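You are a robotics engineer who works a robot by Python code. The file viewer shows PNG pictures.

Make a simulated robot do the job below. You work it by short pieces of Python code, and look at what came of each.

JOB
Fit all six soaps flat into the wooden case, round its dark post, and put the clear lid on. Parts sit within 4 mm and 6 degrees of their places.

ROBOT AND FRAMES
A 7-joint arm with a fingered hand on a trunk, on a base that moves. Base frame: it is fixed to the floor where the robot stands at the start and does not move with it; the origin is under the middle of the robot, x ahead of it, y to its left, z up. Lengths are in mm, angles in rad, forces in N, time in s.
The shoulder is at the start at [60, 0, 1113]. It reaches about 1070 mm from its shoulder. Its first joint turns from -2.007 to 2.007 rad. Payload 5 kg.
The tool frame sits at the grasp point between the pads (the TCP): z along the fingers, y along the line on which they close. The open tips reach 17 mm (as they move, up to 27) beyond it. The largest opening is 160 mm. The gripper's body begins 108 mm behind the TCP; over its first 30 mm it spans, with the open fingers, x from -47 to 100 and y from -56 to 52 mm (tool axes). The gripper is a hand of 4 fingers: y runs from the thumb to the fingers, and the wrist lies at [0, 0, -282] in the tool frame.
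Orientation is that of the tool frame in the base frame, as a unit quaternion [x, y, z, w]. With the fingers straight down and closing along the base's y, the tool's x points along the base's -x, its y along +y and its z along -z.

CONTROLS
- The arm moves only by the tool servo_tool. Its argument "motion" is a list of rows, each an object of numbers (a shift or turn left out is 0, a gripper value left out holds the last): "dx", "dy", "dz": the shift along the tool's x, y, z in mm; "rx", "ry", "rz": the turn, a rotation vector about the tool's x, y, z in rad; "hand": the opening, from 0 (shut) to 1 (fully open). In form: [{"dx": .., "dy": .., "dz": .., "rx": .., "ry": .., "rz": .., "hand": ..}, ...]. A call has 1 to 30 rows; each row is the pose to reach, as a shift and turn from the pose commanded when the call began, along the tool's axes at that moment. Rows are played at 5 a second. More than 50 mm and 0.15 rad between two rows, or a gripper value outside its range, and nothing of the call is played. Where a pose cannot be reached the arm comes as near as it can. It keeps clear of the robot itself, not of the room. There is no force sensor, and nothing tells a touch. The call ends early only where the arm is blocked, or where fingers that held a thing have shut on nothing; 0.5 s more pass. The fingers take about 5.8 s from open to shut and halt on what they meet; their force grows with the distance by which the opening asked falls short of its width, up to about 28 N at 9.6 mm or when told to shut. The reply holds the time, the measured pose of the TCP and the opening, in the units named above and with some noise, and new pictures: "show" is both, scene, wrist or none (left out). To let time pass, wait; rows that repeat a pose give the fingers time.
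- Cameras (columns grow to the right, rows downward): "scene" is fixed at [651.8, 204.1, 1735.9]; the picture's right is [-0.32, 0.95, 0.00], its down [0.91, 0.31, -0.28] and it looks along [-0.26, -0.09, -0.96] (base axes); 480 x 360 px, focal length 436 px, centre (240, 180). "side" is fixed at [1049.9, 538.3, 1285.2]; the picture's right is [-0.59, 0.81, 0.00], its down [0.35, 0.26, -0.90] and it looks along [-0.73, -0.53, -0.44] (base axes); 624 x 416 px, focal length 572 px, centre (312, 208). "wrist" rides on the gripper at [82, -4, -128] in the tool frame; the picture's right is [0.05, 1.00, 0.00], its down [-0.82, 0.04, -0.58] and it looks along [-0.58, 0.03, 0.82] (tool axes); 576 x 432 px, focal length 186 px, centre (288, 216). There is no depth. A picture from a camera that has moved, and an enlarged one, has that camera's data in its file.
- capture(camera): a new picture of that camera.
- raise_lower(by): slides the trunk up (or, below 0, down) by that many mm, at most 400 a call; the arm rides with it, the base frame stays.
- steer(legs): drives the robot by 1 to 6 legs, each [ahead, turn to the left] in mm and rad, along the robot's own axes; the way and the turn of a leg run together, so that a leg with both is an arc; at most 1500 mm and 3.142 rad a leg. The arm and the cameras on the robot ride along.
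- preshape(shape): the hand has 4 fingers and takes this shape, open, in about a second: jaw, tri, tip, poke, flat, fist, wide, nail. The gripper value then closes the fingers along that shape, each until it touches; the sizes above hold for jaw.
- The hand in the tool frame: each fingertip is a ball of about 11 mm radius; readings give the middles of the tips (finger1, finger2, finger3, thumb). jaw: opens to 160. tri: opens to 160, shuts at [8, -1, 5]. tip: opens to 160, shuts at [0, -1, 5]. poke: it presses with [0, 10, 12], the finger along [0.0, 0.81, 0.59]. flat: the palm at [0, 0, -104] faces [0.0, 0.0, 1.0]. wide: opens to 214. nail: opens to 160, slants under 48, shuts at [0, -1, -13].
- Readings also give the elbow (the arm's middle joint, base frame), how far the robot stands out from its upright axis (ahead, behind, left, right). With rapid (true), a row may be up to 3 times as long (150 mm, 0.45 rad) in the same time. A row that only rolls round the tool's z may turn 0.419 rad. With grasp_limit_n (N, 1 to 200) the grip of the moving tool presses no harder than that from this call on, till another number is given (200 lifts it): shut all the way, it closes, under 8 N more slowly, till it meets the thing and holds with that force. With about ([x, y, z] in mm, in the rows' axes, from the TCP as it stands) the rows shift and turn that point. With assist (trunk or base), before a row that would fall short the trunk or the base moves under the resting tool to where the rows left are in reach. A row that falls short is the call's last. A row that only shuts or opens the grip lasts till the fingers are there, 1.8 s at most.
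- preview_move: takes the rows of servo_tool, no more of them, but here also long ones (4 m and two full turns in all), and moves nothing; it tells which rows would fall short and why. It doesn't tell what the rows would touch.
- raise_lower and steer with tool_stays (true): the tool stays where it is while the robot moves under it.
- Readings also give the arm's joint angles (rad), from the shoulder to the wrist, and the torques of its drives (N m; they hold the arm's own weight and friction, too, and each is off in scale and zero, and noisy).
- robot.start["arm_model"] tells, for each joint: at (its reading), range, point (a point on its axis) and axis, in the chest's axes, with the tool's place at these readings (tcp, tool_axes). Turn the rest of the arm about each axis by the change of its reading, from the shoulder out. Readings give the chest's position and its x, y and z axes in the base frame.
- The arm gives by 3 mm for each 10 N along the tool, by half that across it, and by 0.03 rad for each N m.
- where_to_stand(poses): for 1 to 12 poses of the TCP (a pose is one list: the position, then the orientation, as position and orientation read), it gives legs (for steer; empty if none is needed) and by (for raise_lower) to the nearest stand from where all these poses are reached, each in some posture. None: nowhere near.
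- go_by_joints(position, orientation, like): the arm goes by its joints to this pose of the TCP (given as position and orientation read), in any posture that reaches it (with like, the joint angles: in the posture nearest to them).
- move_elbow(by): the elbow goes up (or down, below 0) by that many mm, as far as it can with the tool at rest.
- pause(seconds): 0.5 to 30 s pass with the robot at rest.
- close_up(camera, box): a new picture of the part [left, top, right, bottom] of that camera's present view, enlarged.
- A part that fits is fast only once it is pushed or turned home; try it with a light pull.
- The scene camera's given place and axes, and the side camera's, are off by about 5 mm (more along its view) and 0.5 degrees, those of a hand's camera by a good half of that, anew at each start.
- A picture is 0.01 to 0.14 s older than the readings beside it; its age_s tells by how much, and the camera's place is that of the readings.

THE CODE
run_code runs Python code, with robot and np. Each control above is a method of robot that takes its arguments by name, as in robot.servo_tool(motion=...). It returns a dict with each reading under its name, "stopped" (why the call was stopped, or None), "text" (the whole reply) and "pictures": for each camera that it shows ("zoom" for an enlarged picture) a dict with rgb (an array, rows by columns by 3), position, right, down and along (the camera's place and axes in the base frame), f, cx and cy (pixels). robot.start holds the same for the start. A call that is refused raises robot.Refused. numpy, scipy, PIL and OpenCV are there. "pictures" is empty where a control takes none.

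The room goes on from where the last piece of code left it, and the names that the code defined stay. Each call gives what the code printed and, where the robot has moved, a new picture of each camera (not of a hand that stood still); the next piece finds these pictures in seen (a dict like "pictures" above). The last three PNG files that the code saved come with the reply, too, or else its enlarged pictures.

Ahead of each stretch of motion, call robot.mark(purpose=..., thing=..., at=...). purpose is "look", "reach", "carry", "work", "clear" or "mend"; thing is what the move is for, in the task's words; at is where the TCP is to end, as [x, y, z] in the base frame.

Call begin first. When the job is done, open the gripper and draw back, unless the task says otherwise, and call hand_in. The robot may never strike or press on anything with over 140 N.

Request:
begin()

```text
The code runs in /workdir/runs/start0.
clock: 0.0
position: [419.8, 348.1, 1111.2]
orientation: [-0.001, 1.0, 0.001, 0.0]
finger_gap: 160.2
shape: jaw
fingertips: [[29.8, 90.2, 6.7], [-0.4, 89.3, 7.4], [-30.2, 90.2, 6.9], [-0.9, -92.1, 3.4]]
joint angles: [-0.403, 0.216, 0.421, 1.702, -0.518, 1.475, -1.152]
joint torques: [1.28, -17.78, 0.48, -10.81, -0.12, -0.03, -0.12]
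elbow: [162.5, 58.7, 1483.8]
trunk travel left (down, up): [-722.0, 268.0]
robot x, y, heading: [0.5, 2.3, 0.001]
stands out: [481.0, 302.0, 449.0, 345.0]
chest position: [0.8, 0.6, 1112.2]
chest axes: [[1.0, 0.0, 0.0], [0.0, 1.0, -0.0002], [0.0, 0.0002, 1.0]]
at 0 s; pictures: scene, wrist, side
```

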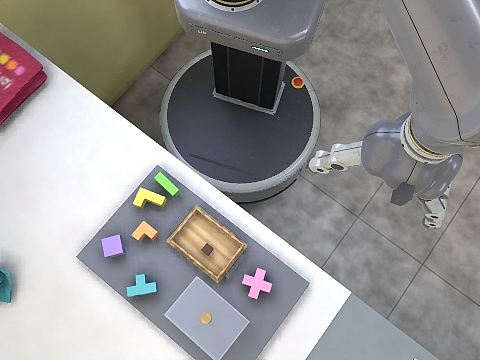

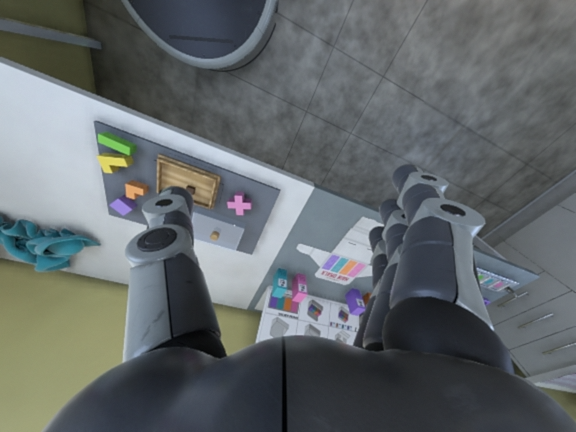

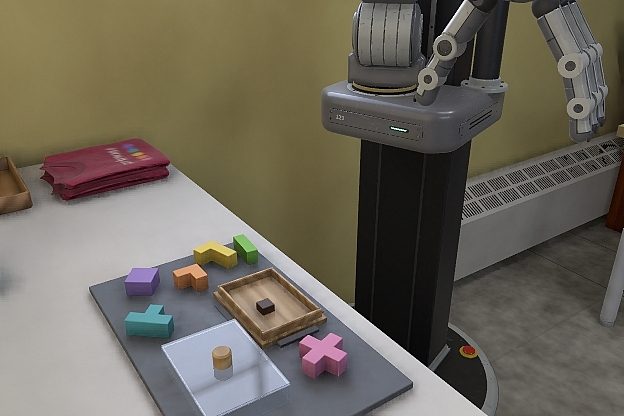

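```python
print(robot.start.keys())
print(robot.start['text'])
print(robot.start['arm_model'])
for k,p in robot.start['pictures'].items():
    print(k,{a:b for a,b in p.items() if a!='rgb'})
r=robot.close_up(camera='scene',box=[70,150,310,360])
print(r['text'])
Z1=r['pictures']['zoom']; print(Z1['rgb'].shape,{a:b for a,b in Z1.items() if a!='rgb'})
r=robot.close_up(camera='side',box=[80,210,420,416])
Z2=r['pictures']['zoom']; print(Z2['rgb'].shape,{a:b for a,b in Z2.items() if a!='rgb'})
```

```text
dict_keys(['stopped', 'text', 'clock', 'position', 'orientation', 'finger_gap', 'shape', 'fingertips', 'joint angles', 'joint torques', 'elbow', 'trunk travel left (down, up)', 'robot x, y, heading', 'stands out', 'chest position', 'chest axes', 'pictures', 'arm_model'])
clock: 0.0
position: [419.8, 348.1, 1111.2]
orientation: [-0.001, 1.0, 0.001, 0.0]
finger_gap: 160.2
shape: jaw
fingertips: [[29.8, 90.2, 6.7], [-0.4, 89.3, 7.4], [-30.2, 90.2, 6.9], [-0.9, -92.1, 3.4]]
joint angles: [-0.403, 0.216, 0.421, 1.702, -0.518, 1.475, -1.152]
joint torques: [1.28, -17.78, 0.48, -10.81, -0.12, -0.03, -0.12]
elbow: [162.5, 58.7, 1483.8]
trunk travel left (down, up): [-722.0, 268.0]
robot x, y, heading: [0.5, 2.3, 0.001]
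stands out: [481.0, 302.0, 449.0, 345.0]
chest position: [0.8, 0.6, 1112.2]
chest axes: [[1.0, 0.0, 0.0], [0.0, 1.0, -0.0002], [0.0, 0.0002, 1.0]]
{'at': [-0.4023, 0.2159, 0.4208, 1.70239, -0.51889, 1.4748, -1.15262], 'range': [[-1.95477, 1.95477], [-0.31416, 2.70526], [-2.56563, 2.56563], [0.03491, 2.56563], [-2.86234, 2.86234], [-2.86234, 2.86234], [-3.00197, 3.00197]], 'point': [[60.0, -0.2, -99.9], [60.0, -0.2, 0.1], [82.8, 9.5, 113.4], [162.3, 60.9, 370.3], [252.6, 157.0, 367.0], [420.7, 346.2, 281.0], [420.7, 346.2, 211.0]], 'axis': [[0.0, 0.0002, -1.0], [-0.3916, 0.9202, 0.0001], [0.197, 0.0837, 0.9768], [-0.7246, 0.6836, 0.0876], [0.6288, 0.7078, -0.3218], [-0.3514, 0.7916, -0.4999], [0.0001, 0.0003, -1.0]], 'slides': [False, False, False, False, False, False, False], 'tcp': [420.7, 346.3, -0.7], 'tool_axes': [[-1.0, 0.0002, -0.0001], [0.0002, 1.0, 0.0003], [0.0001, 0.0003, -1.0]]}
scene {'position': array([ 651.8,  204.1, 1735.9]), 'right': array([-0.3203,  0.9473,  0.    ]), 'down': array([ 0.9097,  0.3076, -0.279 ]), 'along': array([-0.2643, -0.0894, -0.9603]), 'f': 436.1, 'cx': 240.0, 'cy': 180.0, 'age_s': 0.018}
wrist {'position': array([ 339.5,  341.7, 1239.2]), 'right': array([-0.0505,  0.9987, -0.0021]), 'down': array([0.8159, 0.0425, 0.5766]), 'along': array([ 0.5759,  0.0275, -0.8171]), 'f': 185.5, 'cx': 288.0, 'cy': 216.0, 'age_s': 0.033}
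side {'position': array([1049.9,  538.3, 1285.2]), 'right': array([-0.5858,  0.8105,  0.    ]), 'down': array([ 0.3535,  0.2555, -0.8999]), 'along': array([-0.7293, -0.5271, -0.4361]), 'f': 571.5, 'cx': 312.0, 'cy': 208.0, 'age_s': 0.027}
1.71 times; it has an f, cx and cy of its own
(360, 480, 3) {'position': array([ 651.8,  204.1, 1735.9]), 'right': array([-0.3203,  0.9473,  0.    ]), 'down': array([ 0.9097,  0.3076, -0.279 ]), 'along': array([-0.2643, -0.0894, -0.9603]), 'f': 747.6, 'cx': 325.7, 'cy': 51.4, 'age_s': 0.018}
(416, 624, 3) {'position': array([1049.9,  538.3, 1285.2]), 'right': array([-0.5858,  0.8105,  0.    ]), 'down': array([ 0.3535,  0.2555, -0.8999]), 'along': array([-0.7293, -0.5271, -0.4361]), 'f': 1048.8, 'cx': 425.8, 'cy': 34.3, 'age_s': 0.027}
at 0 s; pictures: 002_zoom.png, 003_zoom.png
```

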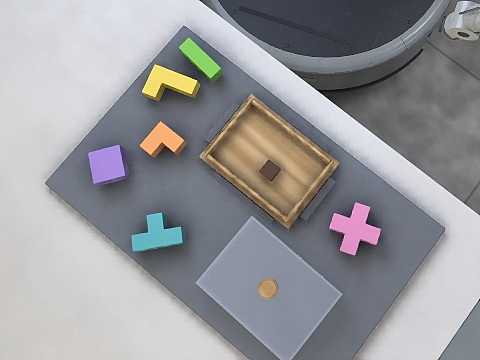

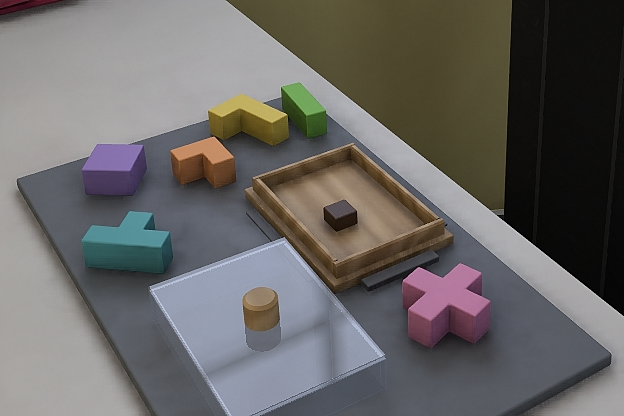

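```python
from PIL import Image, ImageDraw
import cv2
def zoom(cam,cx,cy,w):
    W,H={'scene':(480,360),'side':(624,416),'wrist':(576,432)}[cam]
    h=w*H/W
    l=min(max(cx-w/2,0),W-w); t=min(max(cy-h/2,0),H-h)
    r=robot.close_up(camera=cam,box=[int(round(l)),int(round(t)),int(round(l+w)),int(round(t+h))])
    return r['pictures']['zoom']
def save(p,name,s=2):
    im=Image.fromarray(p['rgb'] if isinstance(p,dict) else p)
    im=im.resize((im.width*s,im.height*s),Image.BICUBIC); im.save(name)
def info(p): print({a:b for a,b in p.items() if a!='rgb'})
ZC1=zoom('scene',207,245,112); info(ZC1); save(ZC1,'a.png')
ZC2=zoom('side',270,308,126); info(ZC2); save(ZC2,'b.png')
```

```text
{'position': array([ 651.8,  204.1, 1735.9]), 'right': array([-0.3203,  0.9473,  0.    ]), 'down': array([ 0.9097,  0.3076, -0.279 ]), 'along': array([-0.2643, -0.0894, -0.9603]), 'f': 1869.0, 'cx': 381.4, 'cy': -98.6, 'age_s': 0.018}
{'position': array([1049.9,  538.3, 1285.2]), 'right': array([-0.5858,  0.8105,  0.    ]), 'down': array([ 0.3535,  0.2555, -0.8999]), 'along': array([-0.7293, -0.5271, -0.4361]), 'f': 2830.2, 'cx': 520.0, 'cy': -287.2, 'age_s': 0.027}
at 0 s; pictures: a.png, b.png
```

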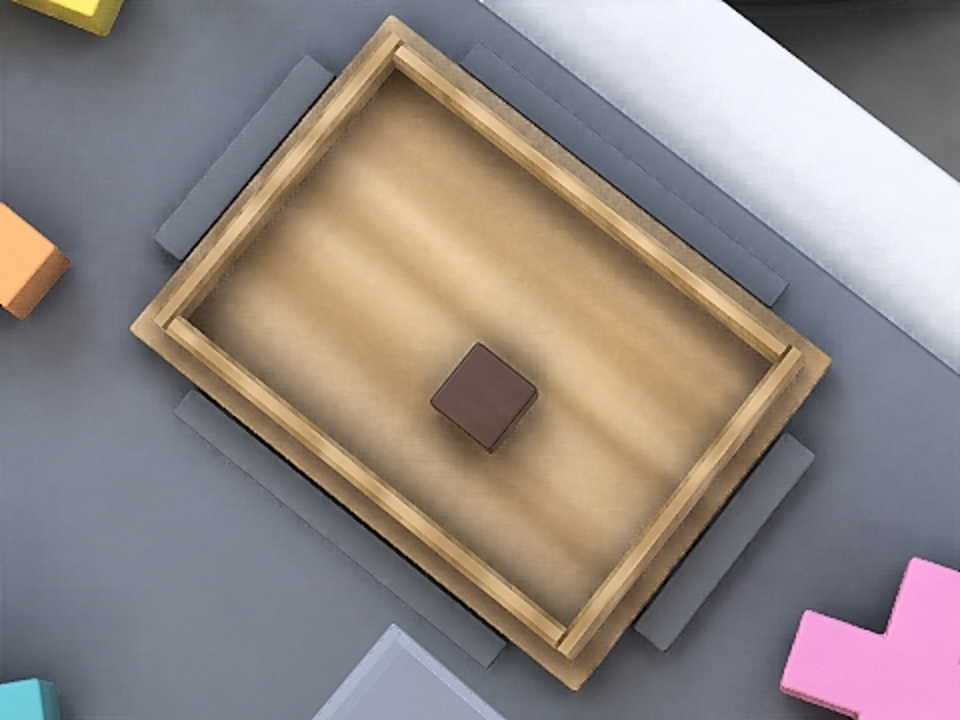

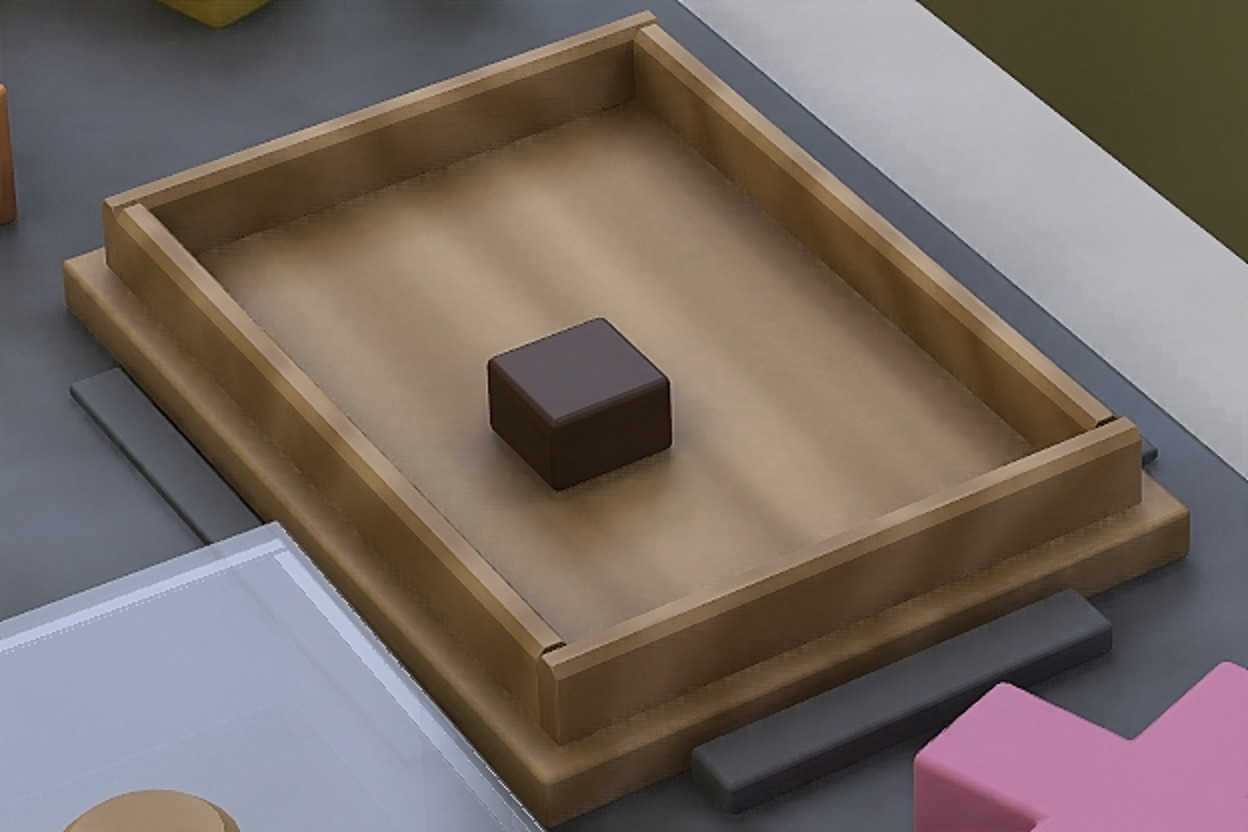

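```python
ZS1=zoom('scene',155,192,80); info(ZS1); save(ZS1,'a.png')
ZS2=zoom('scene',130,238,80); info(ZS2); save(ZS2,'b.png')
ZS3=zoom('scene',142,285,80); info(ZS3); save(ZS3,'c.png')
```

```text
{'position': array([ 651.8,  204.1, 1735.9]), 'right': array([-0.3203,  0.9473,  0.    ]), 'down': array([ 0.9097,  0.3076, -0.279 ]), 'along': array([-0.2643, -0.0894, -0.9603]), 'f': 2616.6, 'cx': 750.0, 'cy': 108.0, 'age_s': 0.018}
{'position': array([ 651.8,  204.1, 1735.9]), 'right': array([-0.3203,  0.9473,  0.    ]), 'down': array([ 0.9097,  0.3076, -0.279 ]), 'along': array([-0.2643, -0.0894, -0.9603]), 'f': 2616.6, 'cx': 900.0, 'cy': -168.0, 'age_s': 0.018}
{'position': array([ 651.8,  204.1, 1735.9]), 'right': array([-0.3203,  0.9473,  0.    ]), 'down': array([ 0.9097,  0.3076, -0.279 ]), 'along': array([-0.2643, -0.0894, -0.9603]), 'f': 2616.6, 'cx': 828.0, 'cy': -450.0, 'age_s': 0.018}
at 0 s; pictures: a.png, b.png, c.png
```

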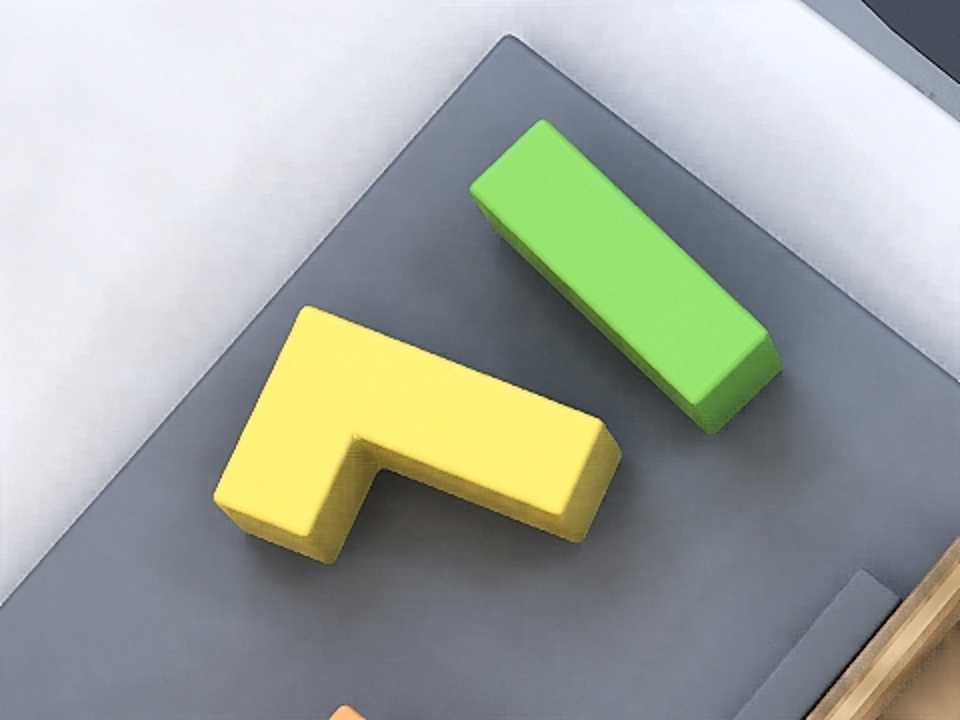

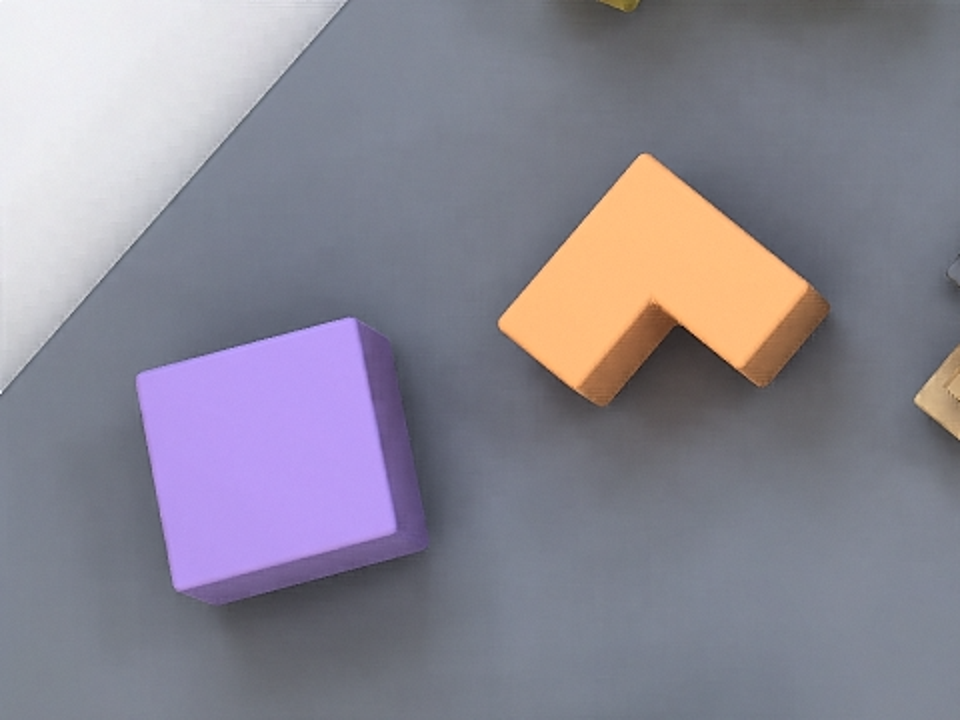

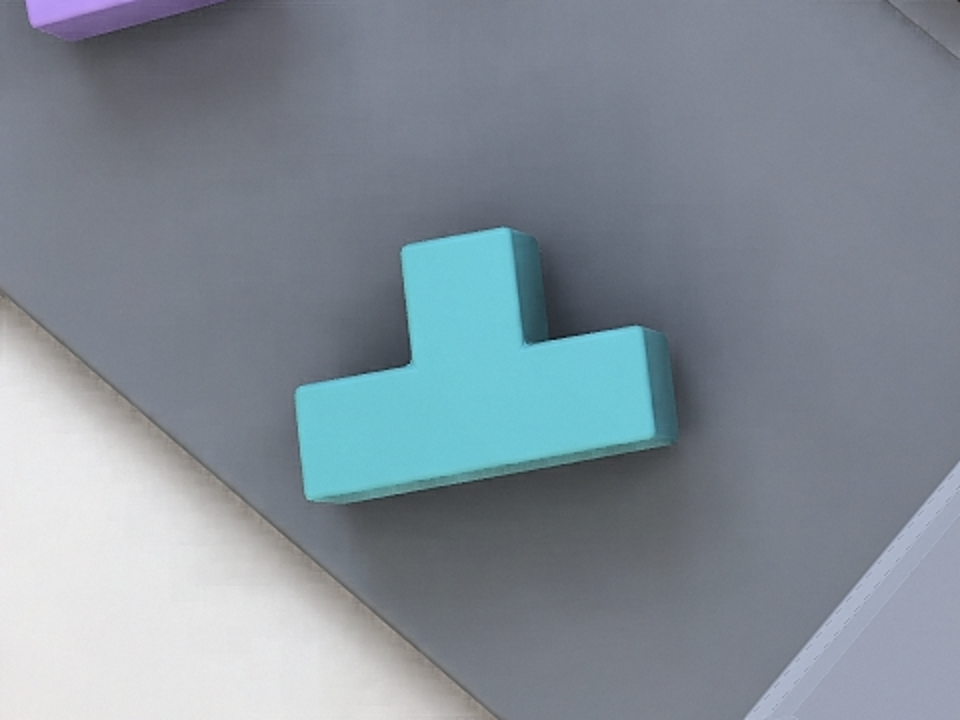

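```python
ZS4=zoom('scene',270,283,90); info(ZS4); save(ZS4,'a.png')
ZS5=zoom('scene',207,316,116); info(ZS5); save(ZS5,'b.png')
ZD5=zoom('side',226,366,150); info(ZD5); save(ZD5,'c.png')
```

```text
{'position': array([ 651.8,  204.1, 1735.9]), 'right': array([-0.3203,  0.9473,  0.    ]), 'down': array([ 0.9097,  0.3076, -0.279 ]), 'along': array([-0.2643, -0.0894, -0.9603]), 'f': 2308.7, 'cx': 81.2, 'cy': -365.3, 'age_s': 0.018}
{'position': array([ 651.8,  204.1, 1735.9]), 'right': array([-0.3203,  0.9473,  0.    ]), 'down': array([ 0.9097,  0.3076, -0.279 ]), 'along': array([-0.2643, -0.0894, -0.9603]), 'f': 1784.0, 'cx': 375.0, 'cy': -376.4, 'age_s': 0.018}
{'position': array([1049.9,  538.3, 1285.2]), 'right': array([-0.5858,  0.8105,  0.    ]), 'down': array([ 0.3535,  0.2555, -0.8999]), 'along': array([-0.7293, -0.5271, -0.4361]), 'f': 2377.3, 'cx': 669.8, 'cy': -449.3, 'age_s': 0.027}
at 0 s; pictures: a.png, b.png, c.png
```

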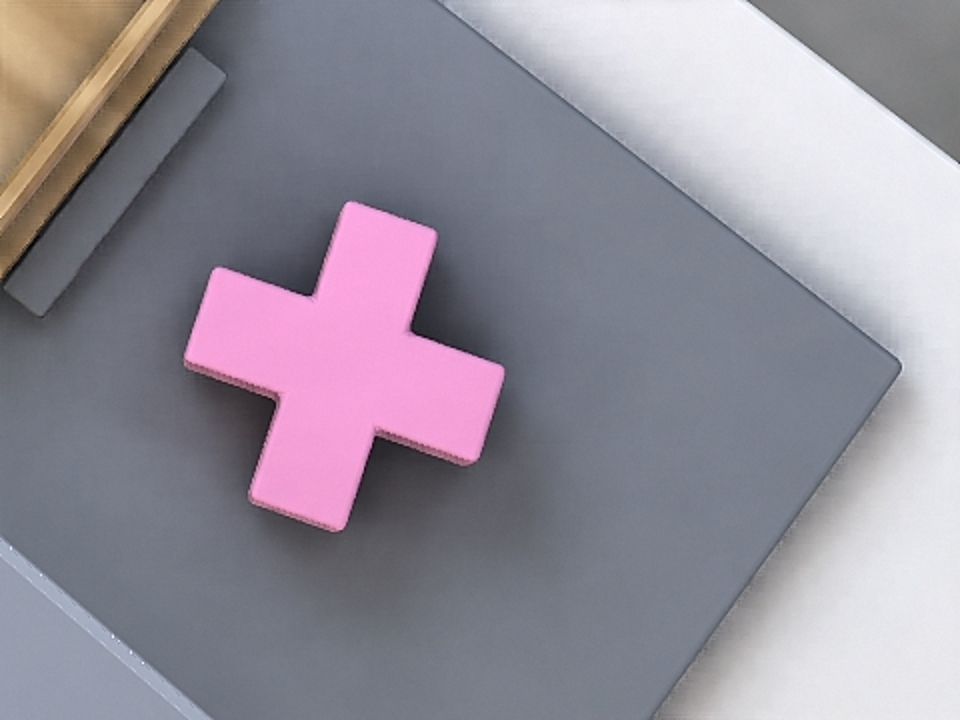

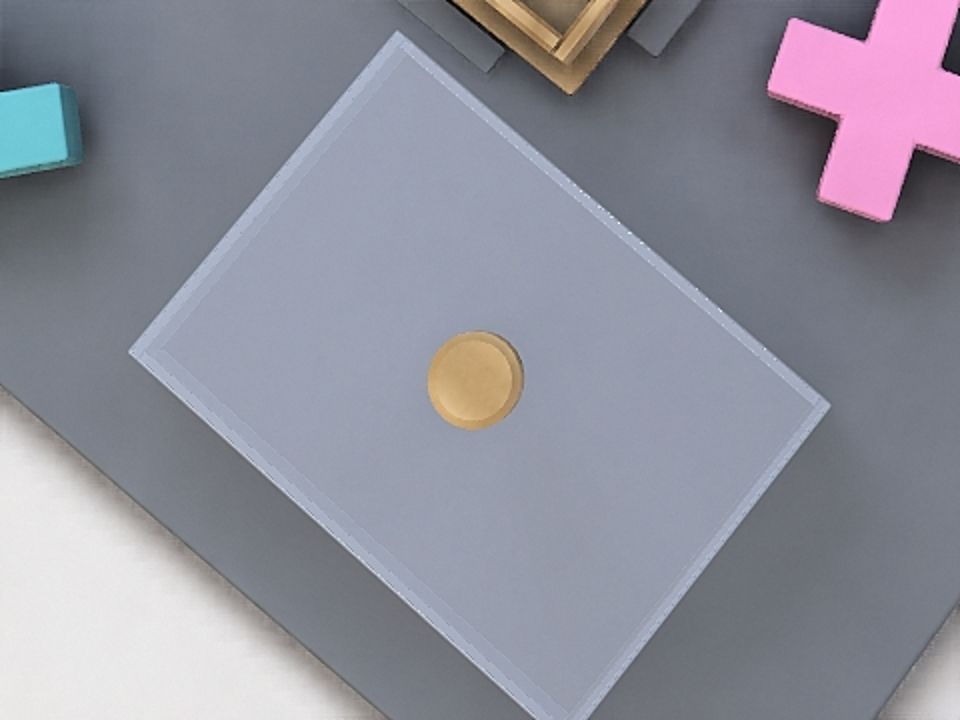

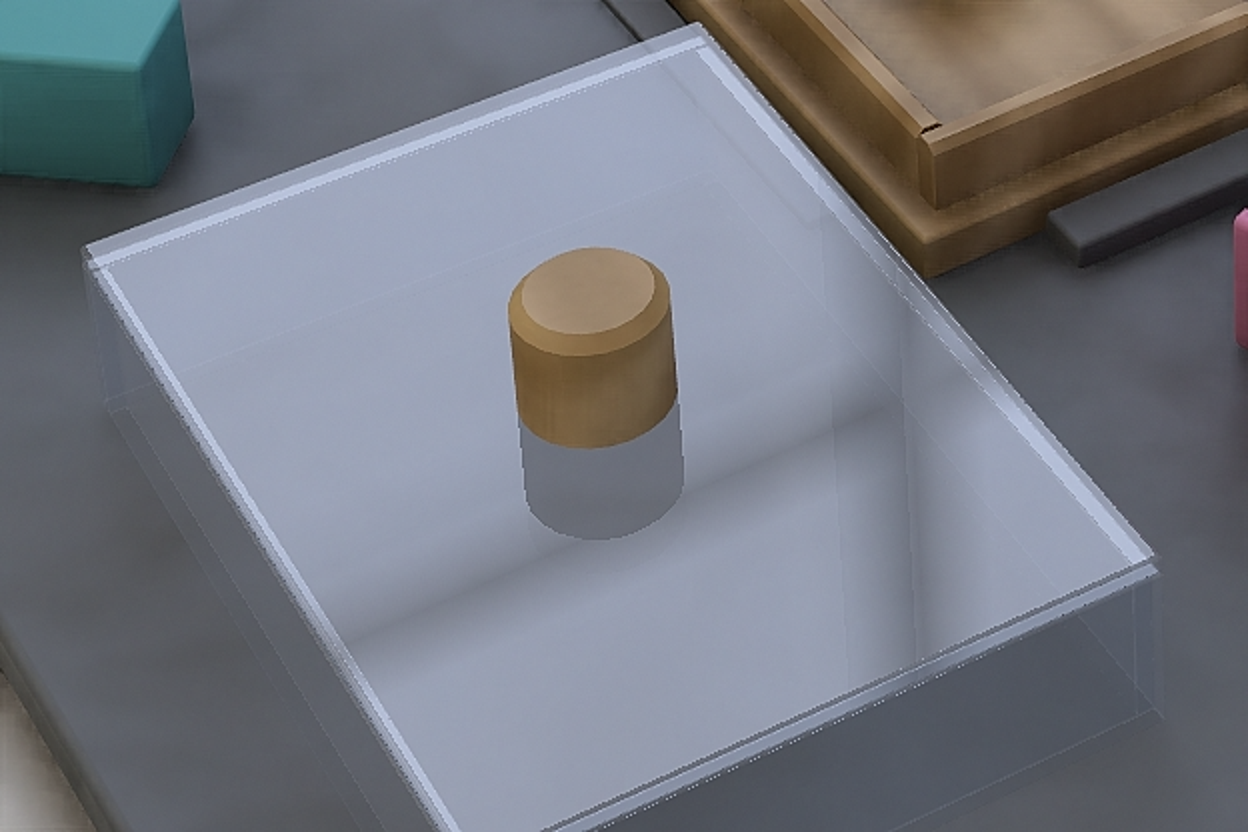

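```python
ZD1=zoom('side',216,262,104); info(ZD1); save(ZD1,'a.png')
ZD2=zoom('side',155,302,120); info(ZD2); save(ZD2,'b.png')
ZD3=zoom('side',355,360,130); info(ZD3); save(ZD3,'c.png')
```

```text
{'position': array([1049.9,  538.3, 1285.2]), 'right': array([-0.5858,  0.8105,  0.    ]), 'down': array([ 0.3535,  0.2555, -0.8999]), 'along': array([-0.7293, -0.5271, -0.4361]), 'f': 3396.2, 'cx': 882.5, 'cy': -112.9, 'age_s': 0.027}
{'position': array([1049.9,  538.3, 1285.2]), 'right': array([-0.5858,  0.8105,  0.    ]), 'down': array([ 0.3535,  0.2555, -0.8999]), 'along': array([-0.7293, -0.5271, -0.4361]), 'f': 2971.7, 'cx': 1128.4, 'cy': -280.8, 'age_s': 0.027}
{'position': array([1049.9,  538.3, 1285.2]), 'right': array([-0.5858,  0.8105,  0.    ]), 'down': array([ 0.3535,  0.2555, -0.8999]), 'along': array([-0.7293, -0.5271, -0.4361]), 'f': 2743.1, 'cx': 105.6, 'cy': -521.6, 'age_s': 0.027}
at 0 s; pictures: a.png, b.png, c.png
```

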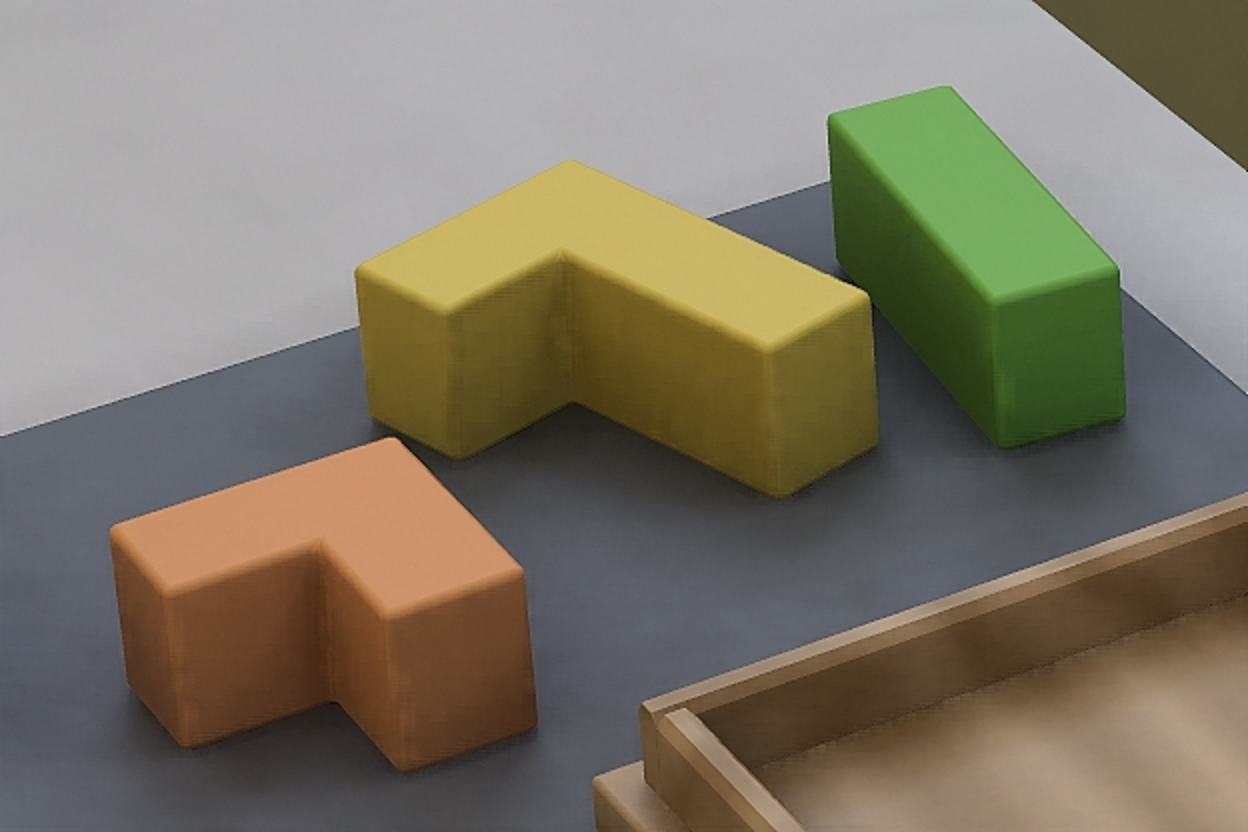

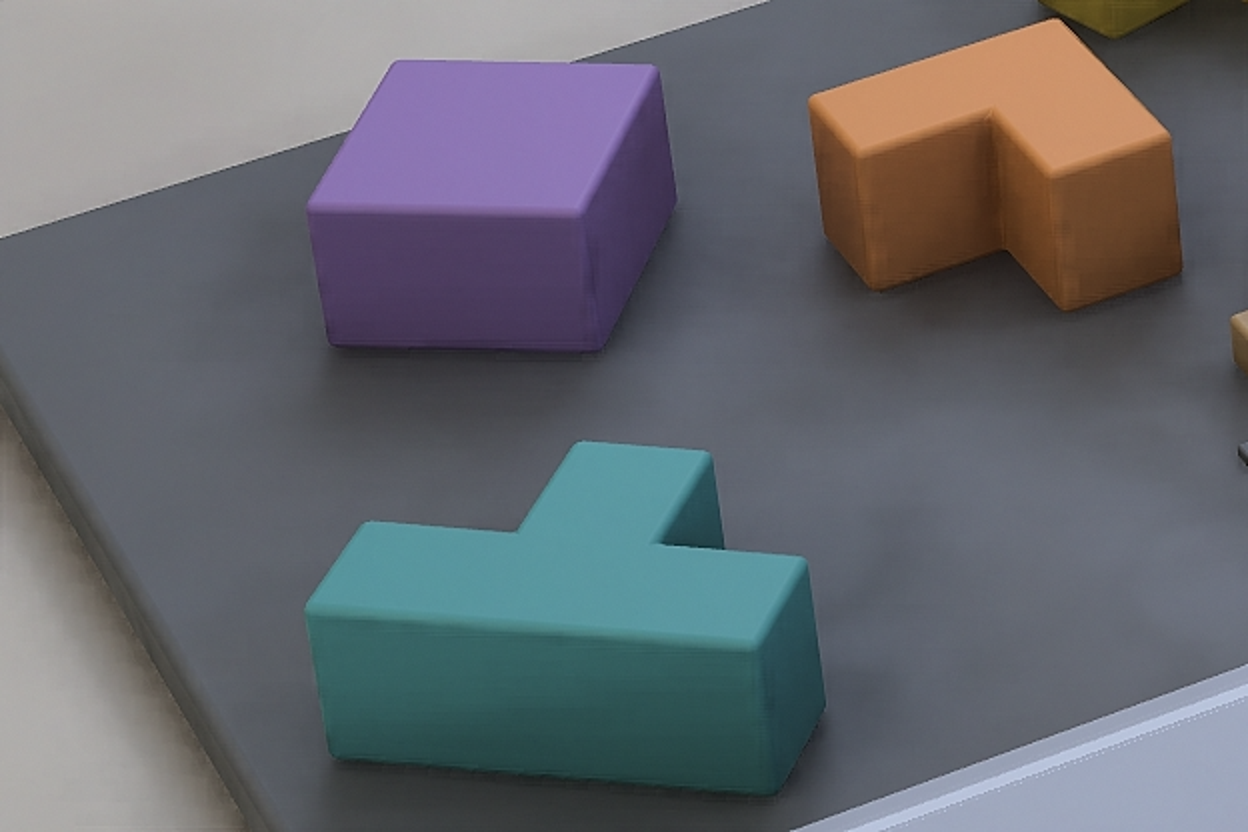

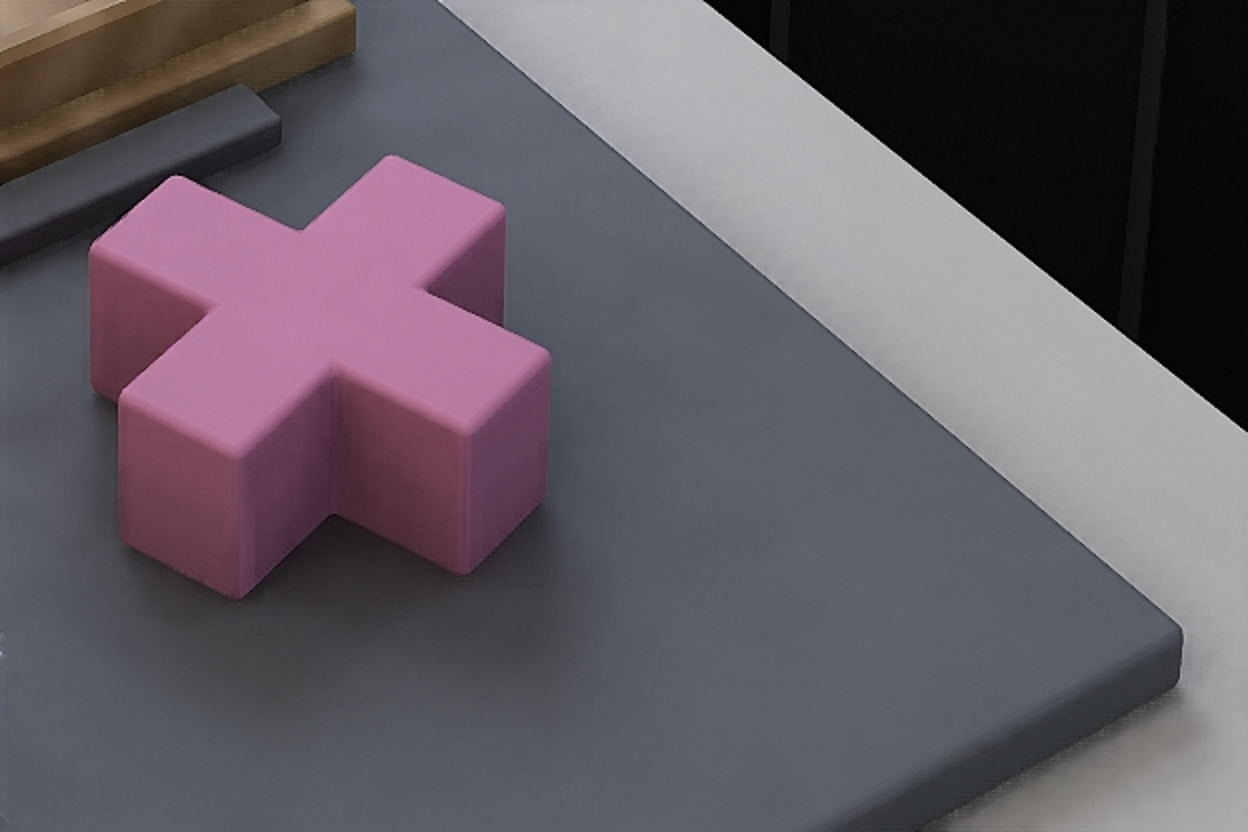

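```python
def ray(p,u,v,s=1):
    # u,v in continuous pixel coords of the picture scaled by s
    d=p['along']+p['right']*((u/s-p['cx'])/p['f'])+p['down']*((v/s-p['cy'])/p['f'])
    return np.array(p['position'],float),d/np.linalg.norm(d)
def proj(p,X,s=1):
    d=np.asarray(X,float)-p['position']
    z=d@p['along']
    return np.stack([(d@p['right']/z*p['f']+p['cx'])*s,(d@p['down']/z*p['f']+p['cy'])*s],-1)
def tri(rs):
    A=np.zeros((3,3));b=np.zeros(3)
    for o,d in rs:
        M=np.eye(3)-np.outer(d,d);A+=M;b+=M@o
    X=np.linalg.solve(A,b)
    return X,[np.linalg.norm(np.cross(X-o,d)) for o,d in rs]
def onz(r,z):
    o,d=r; return o+d*(z-o[2])/d[2]
np.set_printoptions(precision=2,suppress=True,linewidth=160)
pts={
'g0':[(ZS1,543,118),(ZD1,948,84)],'g1':[(ZS1,469,189),(ZD1,826,116)],'g2':[(ZS1,696,404),(ZD1,995,301)],'g3':[(ZS1,769,333),(ZD1,1120,266)],
'g2b':[(ZS1,711,436),(ZD1,1003,451)],'g3b':[(ZS1,784,366),(ZD1,1127,416)],
'y0':[(ZS1,304,304),(ZD1,571,157)],'y1':[(ZS1,213,499),(ZD1,354,269)],'y2':[(ZS1,308,537),(ZD1,446,311)],'y4':[(ZS1,560,517),(ZD1,770,349)],'y5':[(ZS1,603,421),(ZD1,871,294)],
'o0':[(ZS2,644,150),(ZD1,394,435)],'o1':[(ZS2,496,326),(ZD1,108,528)],'o5':[(ZS2,810,284),(ZD1,524,570)],
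'p0':[(ZS2,135,374),(ZD2,394,59)],'p1':[(ZS2,175,592),(ZD2,306,209)],'p2':[(ZS2,397,533),(ZD2,584,214)],'p3':[(ZS2,355,316),(ZD2,658,64)],
't0':[(ZS3,294,386),(ZD2,366,520)],'t1':[(ZS3,306,502),(ZD2,304,609)],'t2':[(ZS3,655,437),(ZD2,757,647)],'t3':[(ZS3,641,324),(ZD2,808,557)],
't2b':[(ZS3,679,443),(ZD2,777,797)],
'x0':[(ZS4,345,199),(ZD3,391,153)],'x1':[(ZS4,439,229),(ZD3,507,205)],'x2':[(ZS4,506,366),(ZD3,552,351)],'x3':[(ZS4,215,265),(ZD3,175,173)],
'mat':[(ZS4,904,365),(ZD3,1185,628)],
'post0':[(ZC1,480,340),(ZC2,602,316)],'post1':[(ZC1,429,402),(ZC2,487,361)],'post2':[(ZC1,488,448),(ZC2,553,426)],'post3':[(ZC1,538,389),(ZC2,671,379)],
'post2b':[(ZC1,492,455),(ZC2,556,491)],
'b1':[(ZC1,129,329),(ZC2,62,263)],'b2':[(ZC1,577,690),(ZC2,548,785)],'b3':[(ZC1,832,360),(ZC2,1190,510)],
'l0':[(ZS5,398,30),(ZD5,698,22)],'l1':[(ZS5,128,352),(ZD5,82,247)],'l3':[(ZS5,831,405),(ZD5,1157,556)],
'knob':[(ZS5,472,380),(ZD5,588,291)],
}
P0={}
for k,v in pts.items():
    X,e=tri([ray(p,u,w,2) for p,u,w in v]); P0[k]=X; print(k,X,np.array(e))
W0a=zoom('wrist',135,170,110); save(W0a,'a.png')
W0b=zoom('wrist',220,205,130); save(W0b,'b.png')
```

```text
g0 [438.77 -48.31 830.28] [2.75 2.75]
g1 [455.46 -56.05 830.12] [2.78 2.78]
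g2 [479.76  -2.91 830.04] [2.66 2.66]
g3 [463.42   4.82 830.33] [2.65 2.65]
g2b [479.94  -3.27 806.79] [2.97 2.97]
g3b [463.46   4.59 806.92] [2.82 2.82]
y0 [484.99 -76.04 830.44] [2.73 2.73]
y1 [523.43 -77.97 830.06] [2.54 2.54]
y2 [524.55 -59.3  830.5 ] [2.46 2.46]
y4 [506.73 -18.18 830.37] [2.74 2.74]
y5 [487.98 -17.51 830.02] [2.64 2.64]
o0 [550.05 -42.3  830.11] [2.28 2.28]
o1 [586.96 -54.78 830.39] [2.4 2.4]
o5 [562.8   -6.05 829.87] [2.19 2.19]
p0 [ 614.77 -110.9   830.55] [2.28 2.28]
p1 [646.91 -89.38 830.2 ] [2.32 2.32]
p2 [625.38 -57.11 830.31] [2.46 2.46]
p3 [593.34 -78.79 830.56] [2.19 2.19]
t0 [687.85 -23.8  829.97] [1.95 1.95]
t1 [704.59 -14.48 830.35] [1.96 1.96]
t2 [676.22  36.79 829.83] [1.9 1.9]
t3 [659.8   27.65 829.64] [1.89 1.89]
t2b [676.43  36.84 806.77] [1.99 1.99]
x0 [566.53 215.05 828.43] [2.52 2.52]
x1 [566.42 233.67 828.56] [2.1 2.1]
x2 [586.84 253.69 828.35] [2.11 2.11]
x3 [586.62 194.91 828.74] [2.2 2.2]
mat [559.81 329.44 803.88] [2.43 2.43]
post0 [551.    99.26 825.4 ] [2. 2.]
post1 [568.83  92.92 825.35] [2.35 2.35]
post2 [574.74 110.09 825.11] [2.21 2.21]
post3 [557.58 116.85 825.79] [2.22 2.22]
post2b [575.16 110.49 814.68] [2.2 2.2]
b1 [574.56  15.19 813.84] [2.42 2.42]
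b2 [621.34 148.49 812.88] [1.94 1.94]
b3 [526.3  182.15 813.17] [2.5 2.5]
l0 [621.43 103.57 834.6 ] [1.71 1.71]
l1 [713.61  68.13 835.  ] [1.64 1.64]
l3 [671.13 232.65 833.96] [1.49 1.49]
knob [692.29 150.13 852.61] [1.7 1.7]
at 0 s; pictures: a.png, b.png
```

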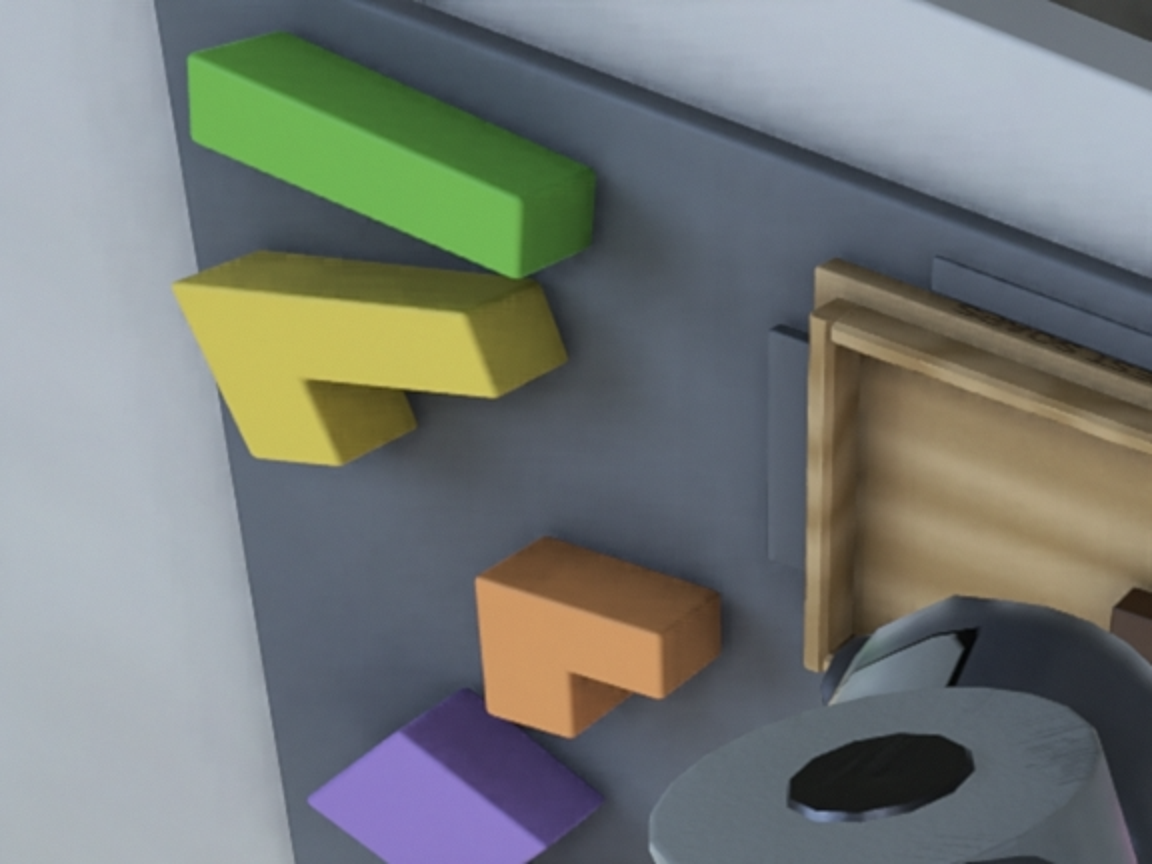

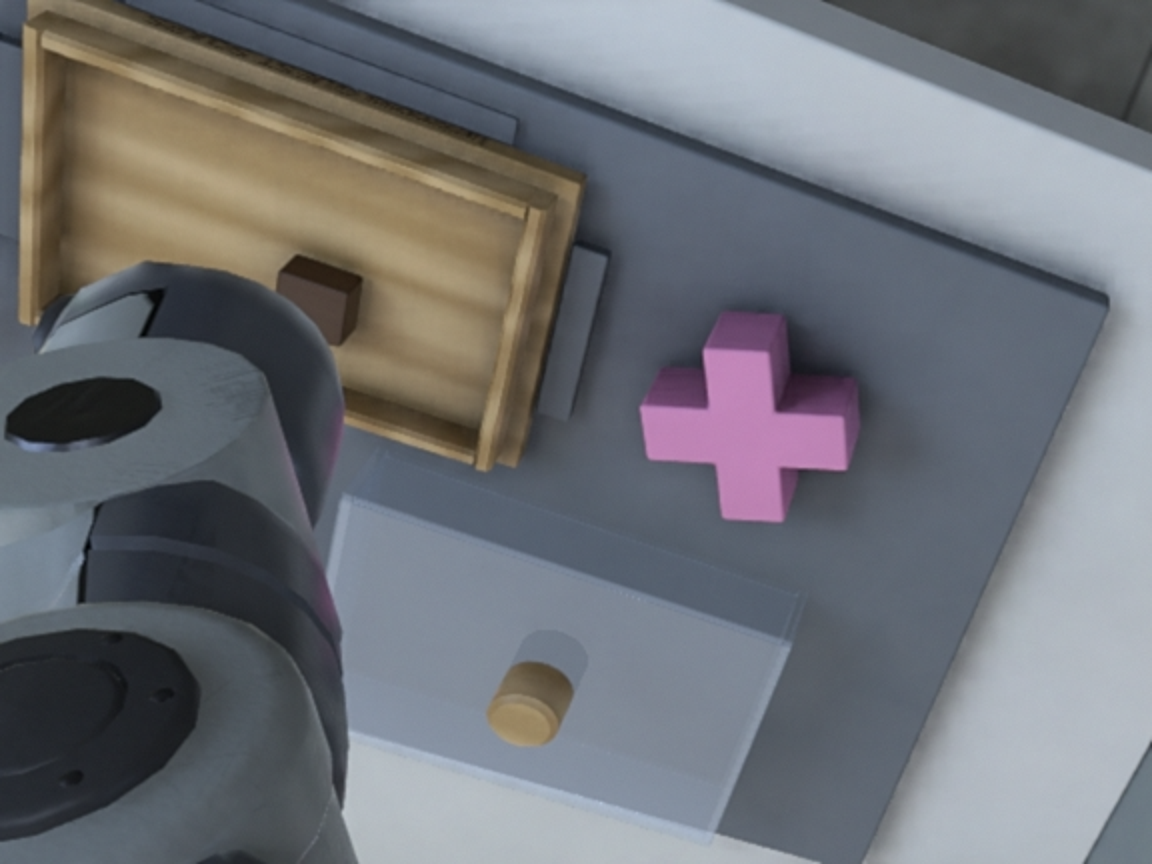

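```python
CELLS={'g':[(0,-1),(0,0),(0,1)],'y':[(0,0),(0,1),(0,2),(1,0)],'o':[(0,0),(1,0),(0,1)],'p':[(0,0),(1,0),(0,1),(1,1)],
't':[(0,-1),(0,0),(0,1),(-1,0)],'x':[(0,0),(1,0),(-1,0),(0,1),(0,-1)]}
def rotc(c,k):
    for _ in range(k): c=[(-b,a) for a,b in c]
    return c
def tilings(flip=False):
    pl={}
    for n,c in CELLS.items():
        seenp={}
        if flip and n=='y': c=[(-a,b) for a,b in c]
        for k in range(4):
            cc=rotc(c,k)
            for i in range(4):
                for j in range(6):
                    s=frozenset((a+i,b+j) for a,b in cc)
                    if all(0<=a<4 and 0<=b<6 and (a,b)!=(2,3) for a,b in s): seenp.setdefault(s,[]).append((k,i,j))
        pl[n]=seenp
    sols=[]
    def rec(names,used,cur):
        if not names: sols.append(dict(cur)); return
        n=names[0]
        for s,v in pl[n].items():
            if not (s&used): cur[n]=(s,v); rec(names[1:],used|s,cur); del cur[n]
    rec(list('xtypog'),frozenset(),{})
    return sols
for fl in (False,True):
    S=tilings(fl); print('flip',fl,len(S))
    for s in S:
        g=[['#']*6 for _ in range(4)]
        for n,(c,v) in s.items():
            for a,b in c: g[a][b]=n
        print('\n'.join(' '.join(r) for r in g)); print({n:v for n,(c,v) in s.items()})
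```

```text
flip False 1
o o x t t t
o x x x t g
p p x # y g
p p y y y g
{'x': [(0, 1, 2), (1, 1, 2), (2, 1, 2), (3, 1, 2)], 't': [(2, 0, 4)], 'y': [(2, 3, 4)], 'p': [(0, 2, 0), (1, 3, 0), (2, 3, 1), (3, 2, 1)], 'o': [(0, 0, 0)], 'g': [(1, 2, 5), (3, 2, 5)]}
flip True 0
at 0 s; pictures: none, as the robot has not moved
```

```python
import time
t=time.time()
for i in range(5):
    r=robot.capture(camera='wrist'); p=r['pictures']['wrist']
    print(p['position'],p['right']*1000,p['down']*1000,p['along']*1000)
print(r.keys(), r['text'], time.time()-t)
print(W0a['position'],W0b['position'])
print([m for m in dir(robot) if not m.startswith('_')])
F1=zoom('side',510,80,230); save(F1,'a.png')
F2=zoom('scene',380,180,160); save(F2,'b.png')
```

```text
[ 339.5  341.7 1239.2] [-50.5 998.7  -2.1] [815.9  42.5 576.6] [ 575.9   27.5 -817.1]
[ 339.5  341.7 1239.2] [-50.5 998.7  -2.1] [815.9  42.5 576.6] [ 575.9   27.5 -817.1]
[ 339.5  341.7 1239.2] [-50.5 998.7  -2.1] [815.9  42.5 576.6] [ 575.9   27.5 -817.1]
[ 339.5  341.7 1239.2] [-50.5 998.7  -2.1] [815.9  42.5 576.6] [ 575.9   27.5 -817.1]
[ 339.5  341.7 1239.2] [-50.5 998.7  -2.1] [815.9  42.5 576.6] [ 575.9   27.5 -817.1]
dict_keys(['stopped', 'text', 'taken', 'pictures']) taken 3.4679007530212402
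[ 339.5  341.7 1239.2] [ 339.5  341.7 1239.2]
['Refused', 'start']
at 0 s; pictures: a.png, b.png
```

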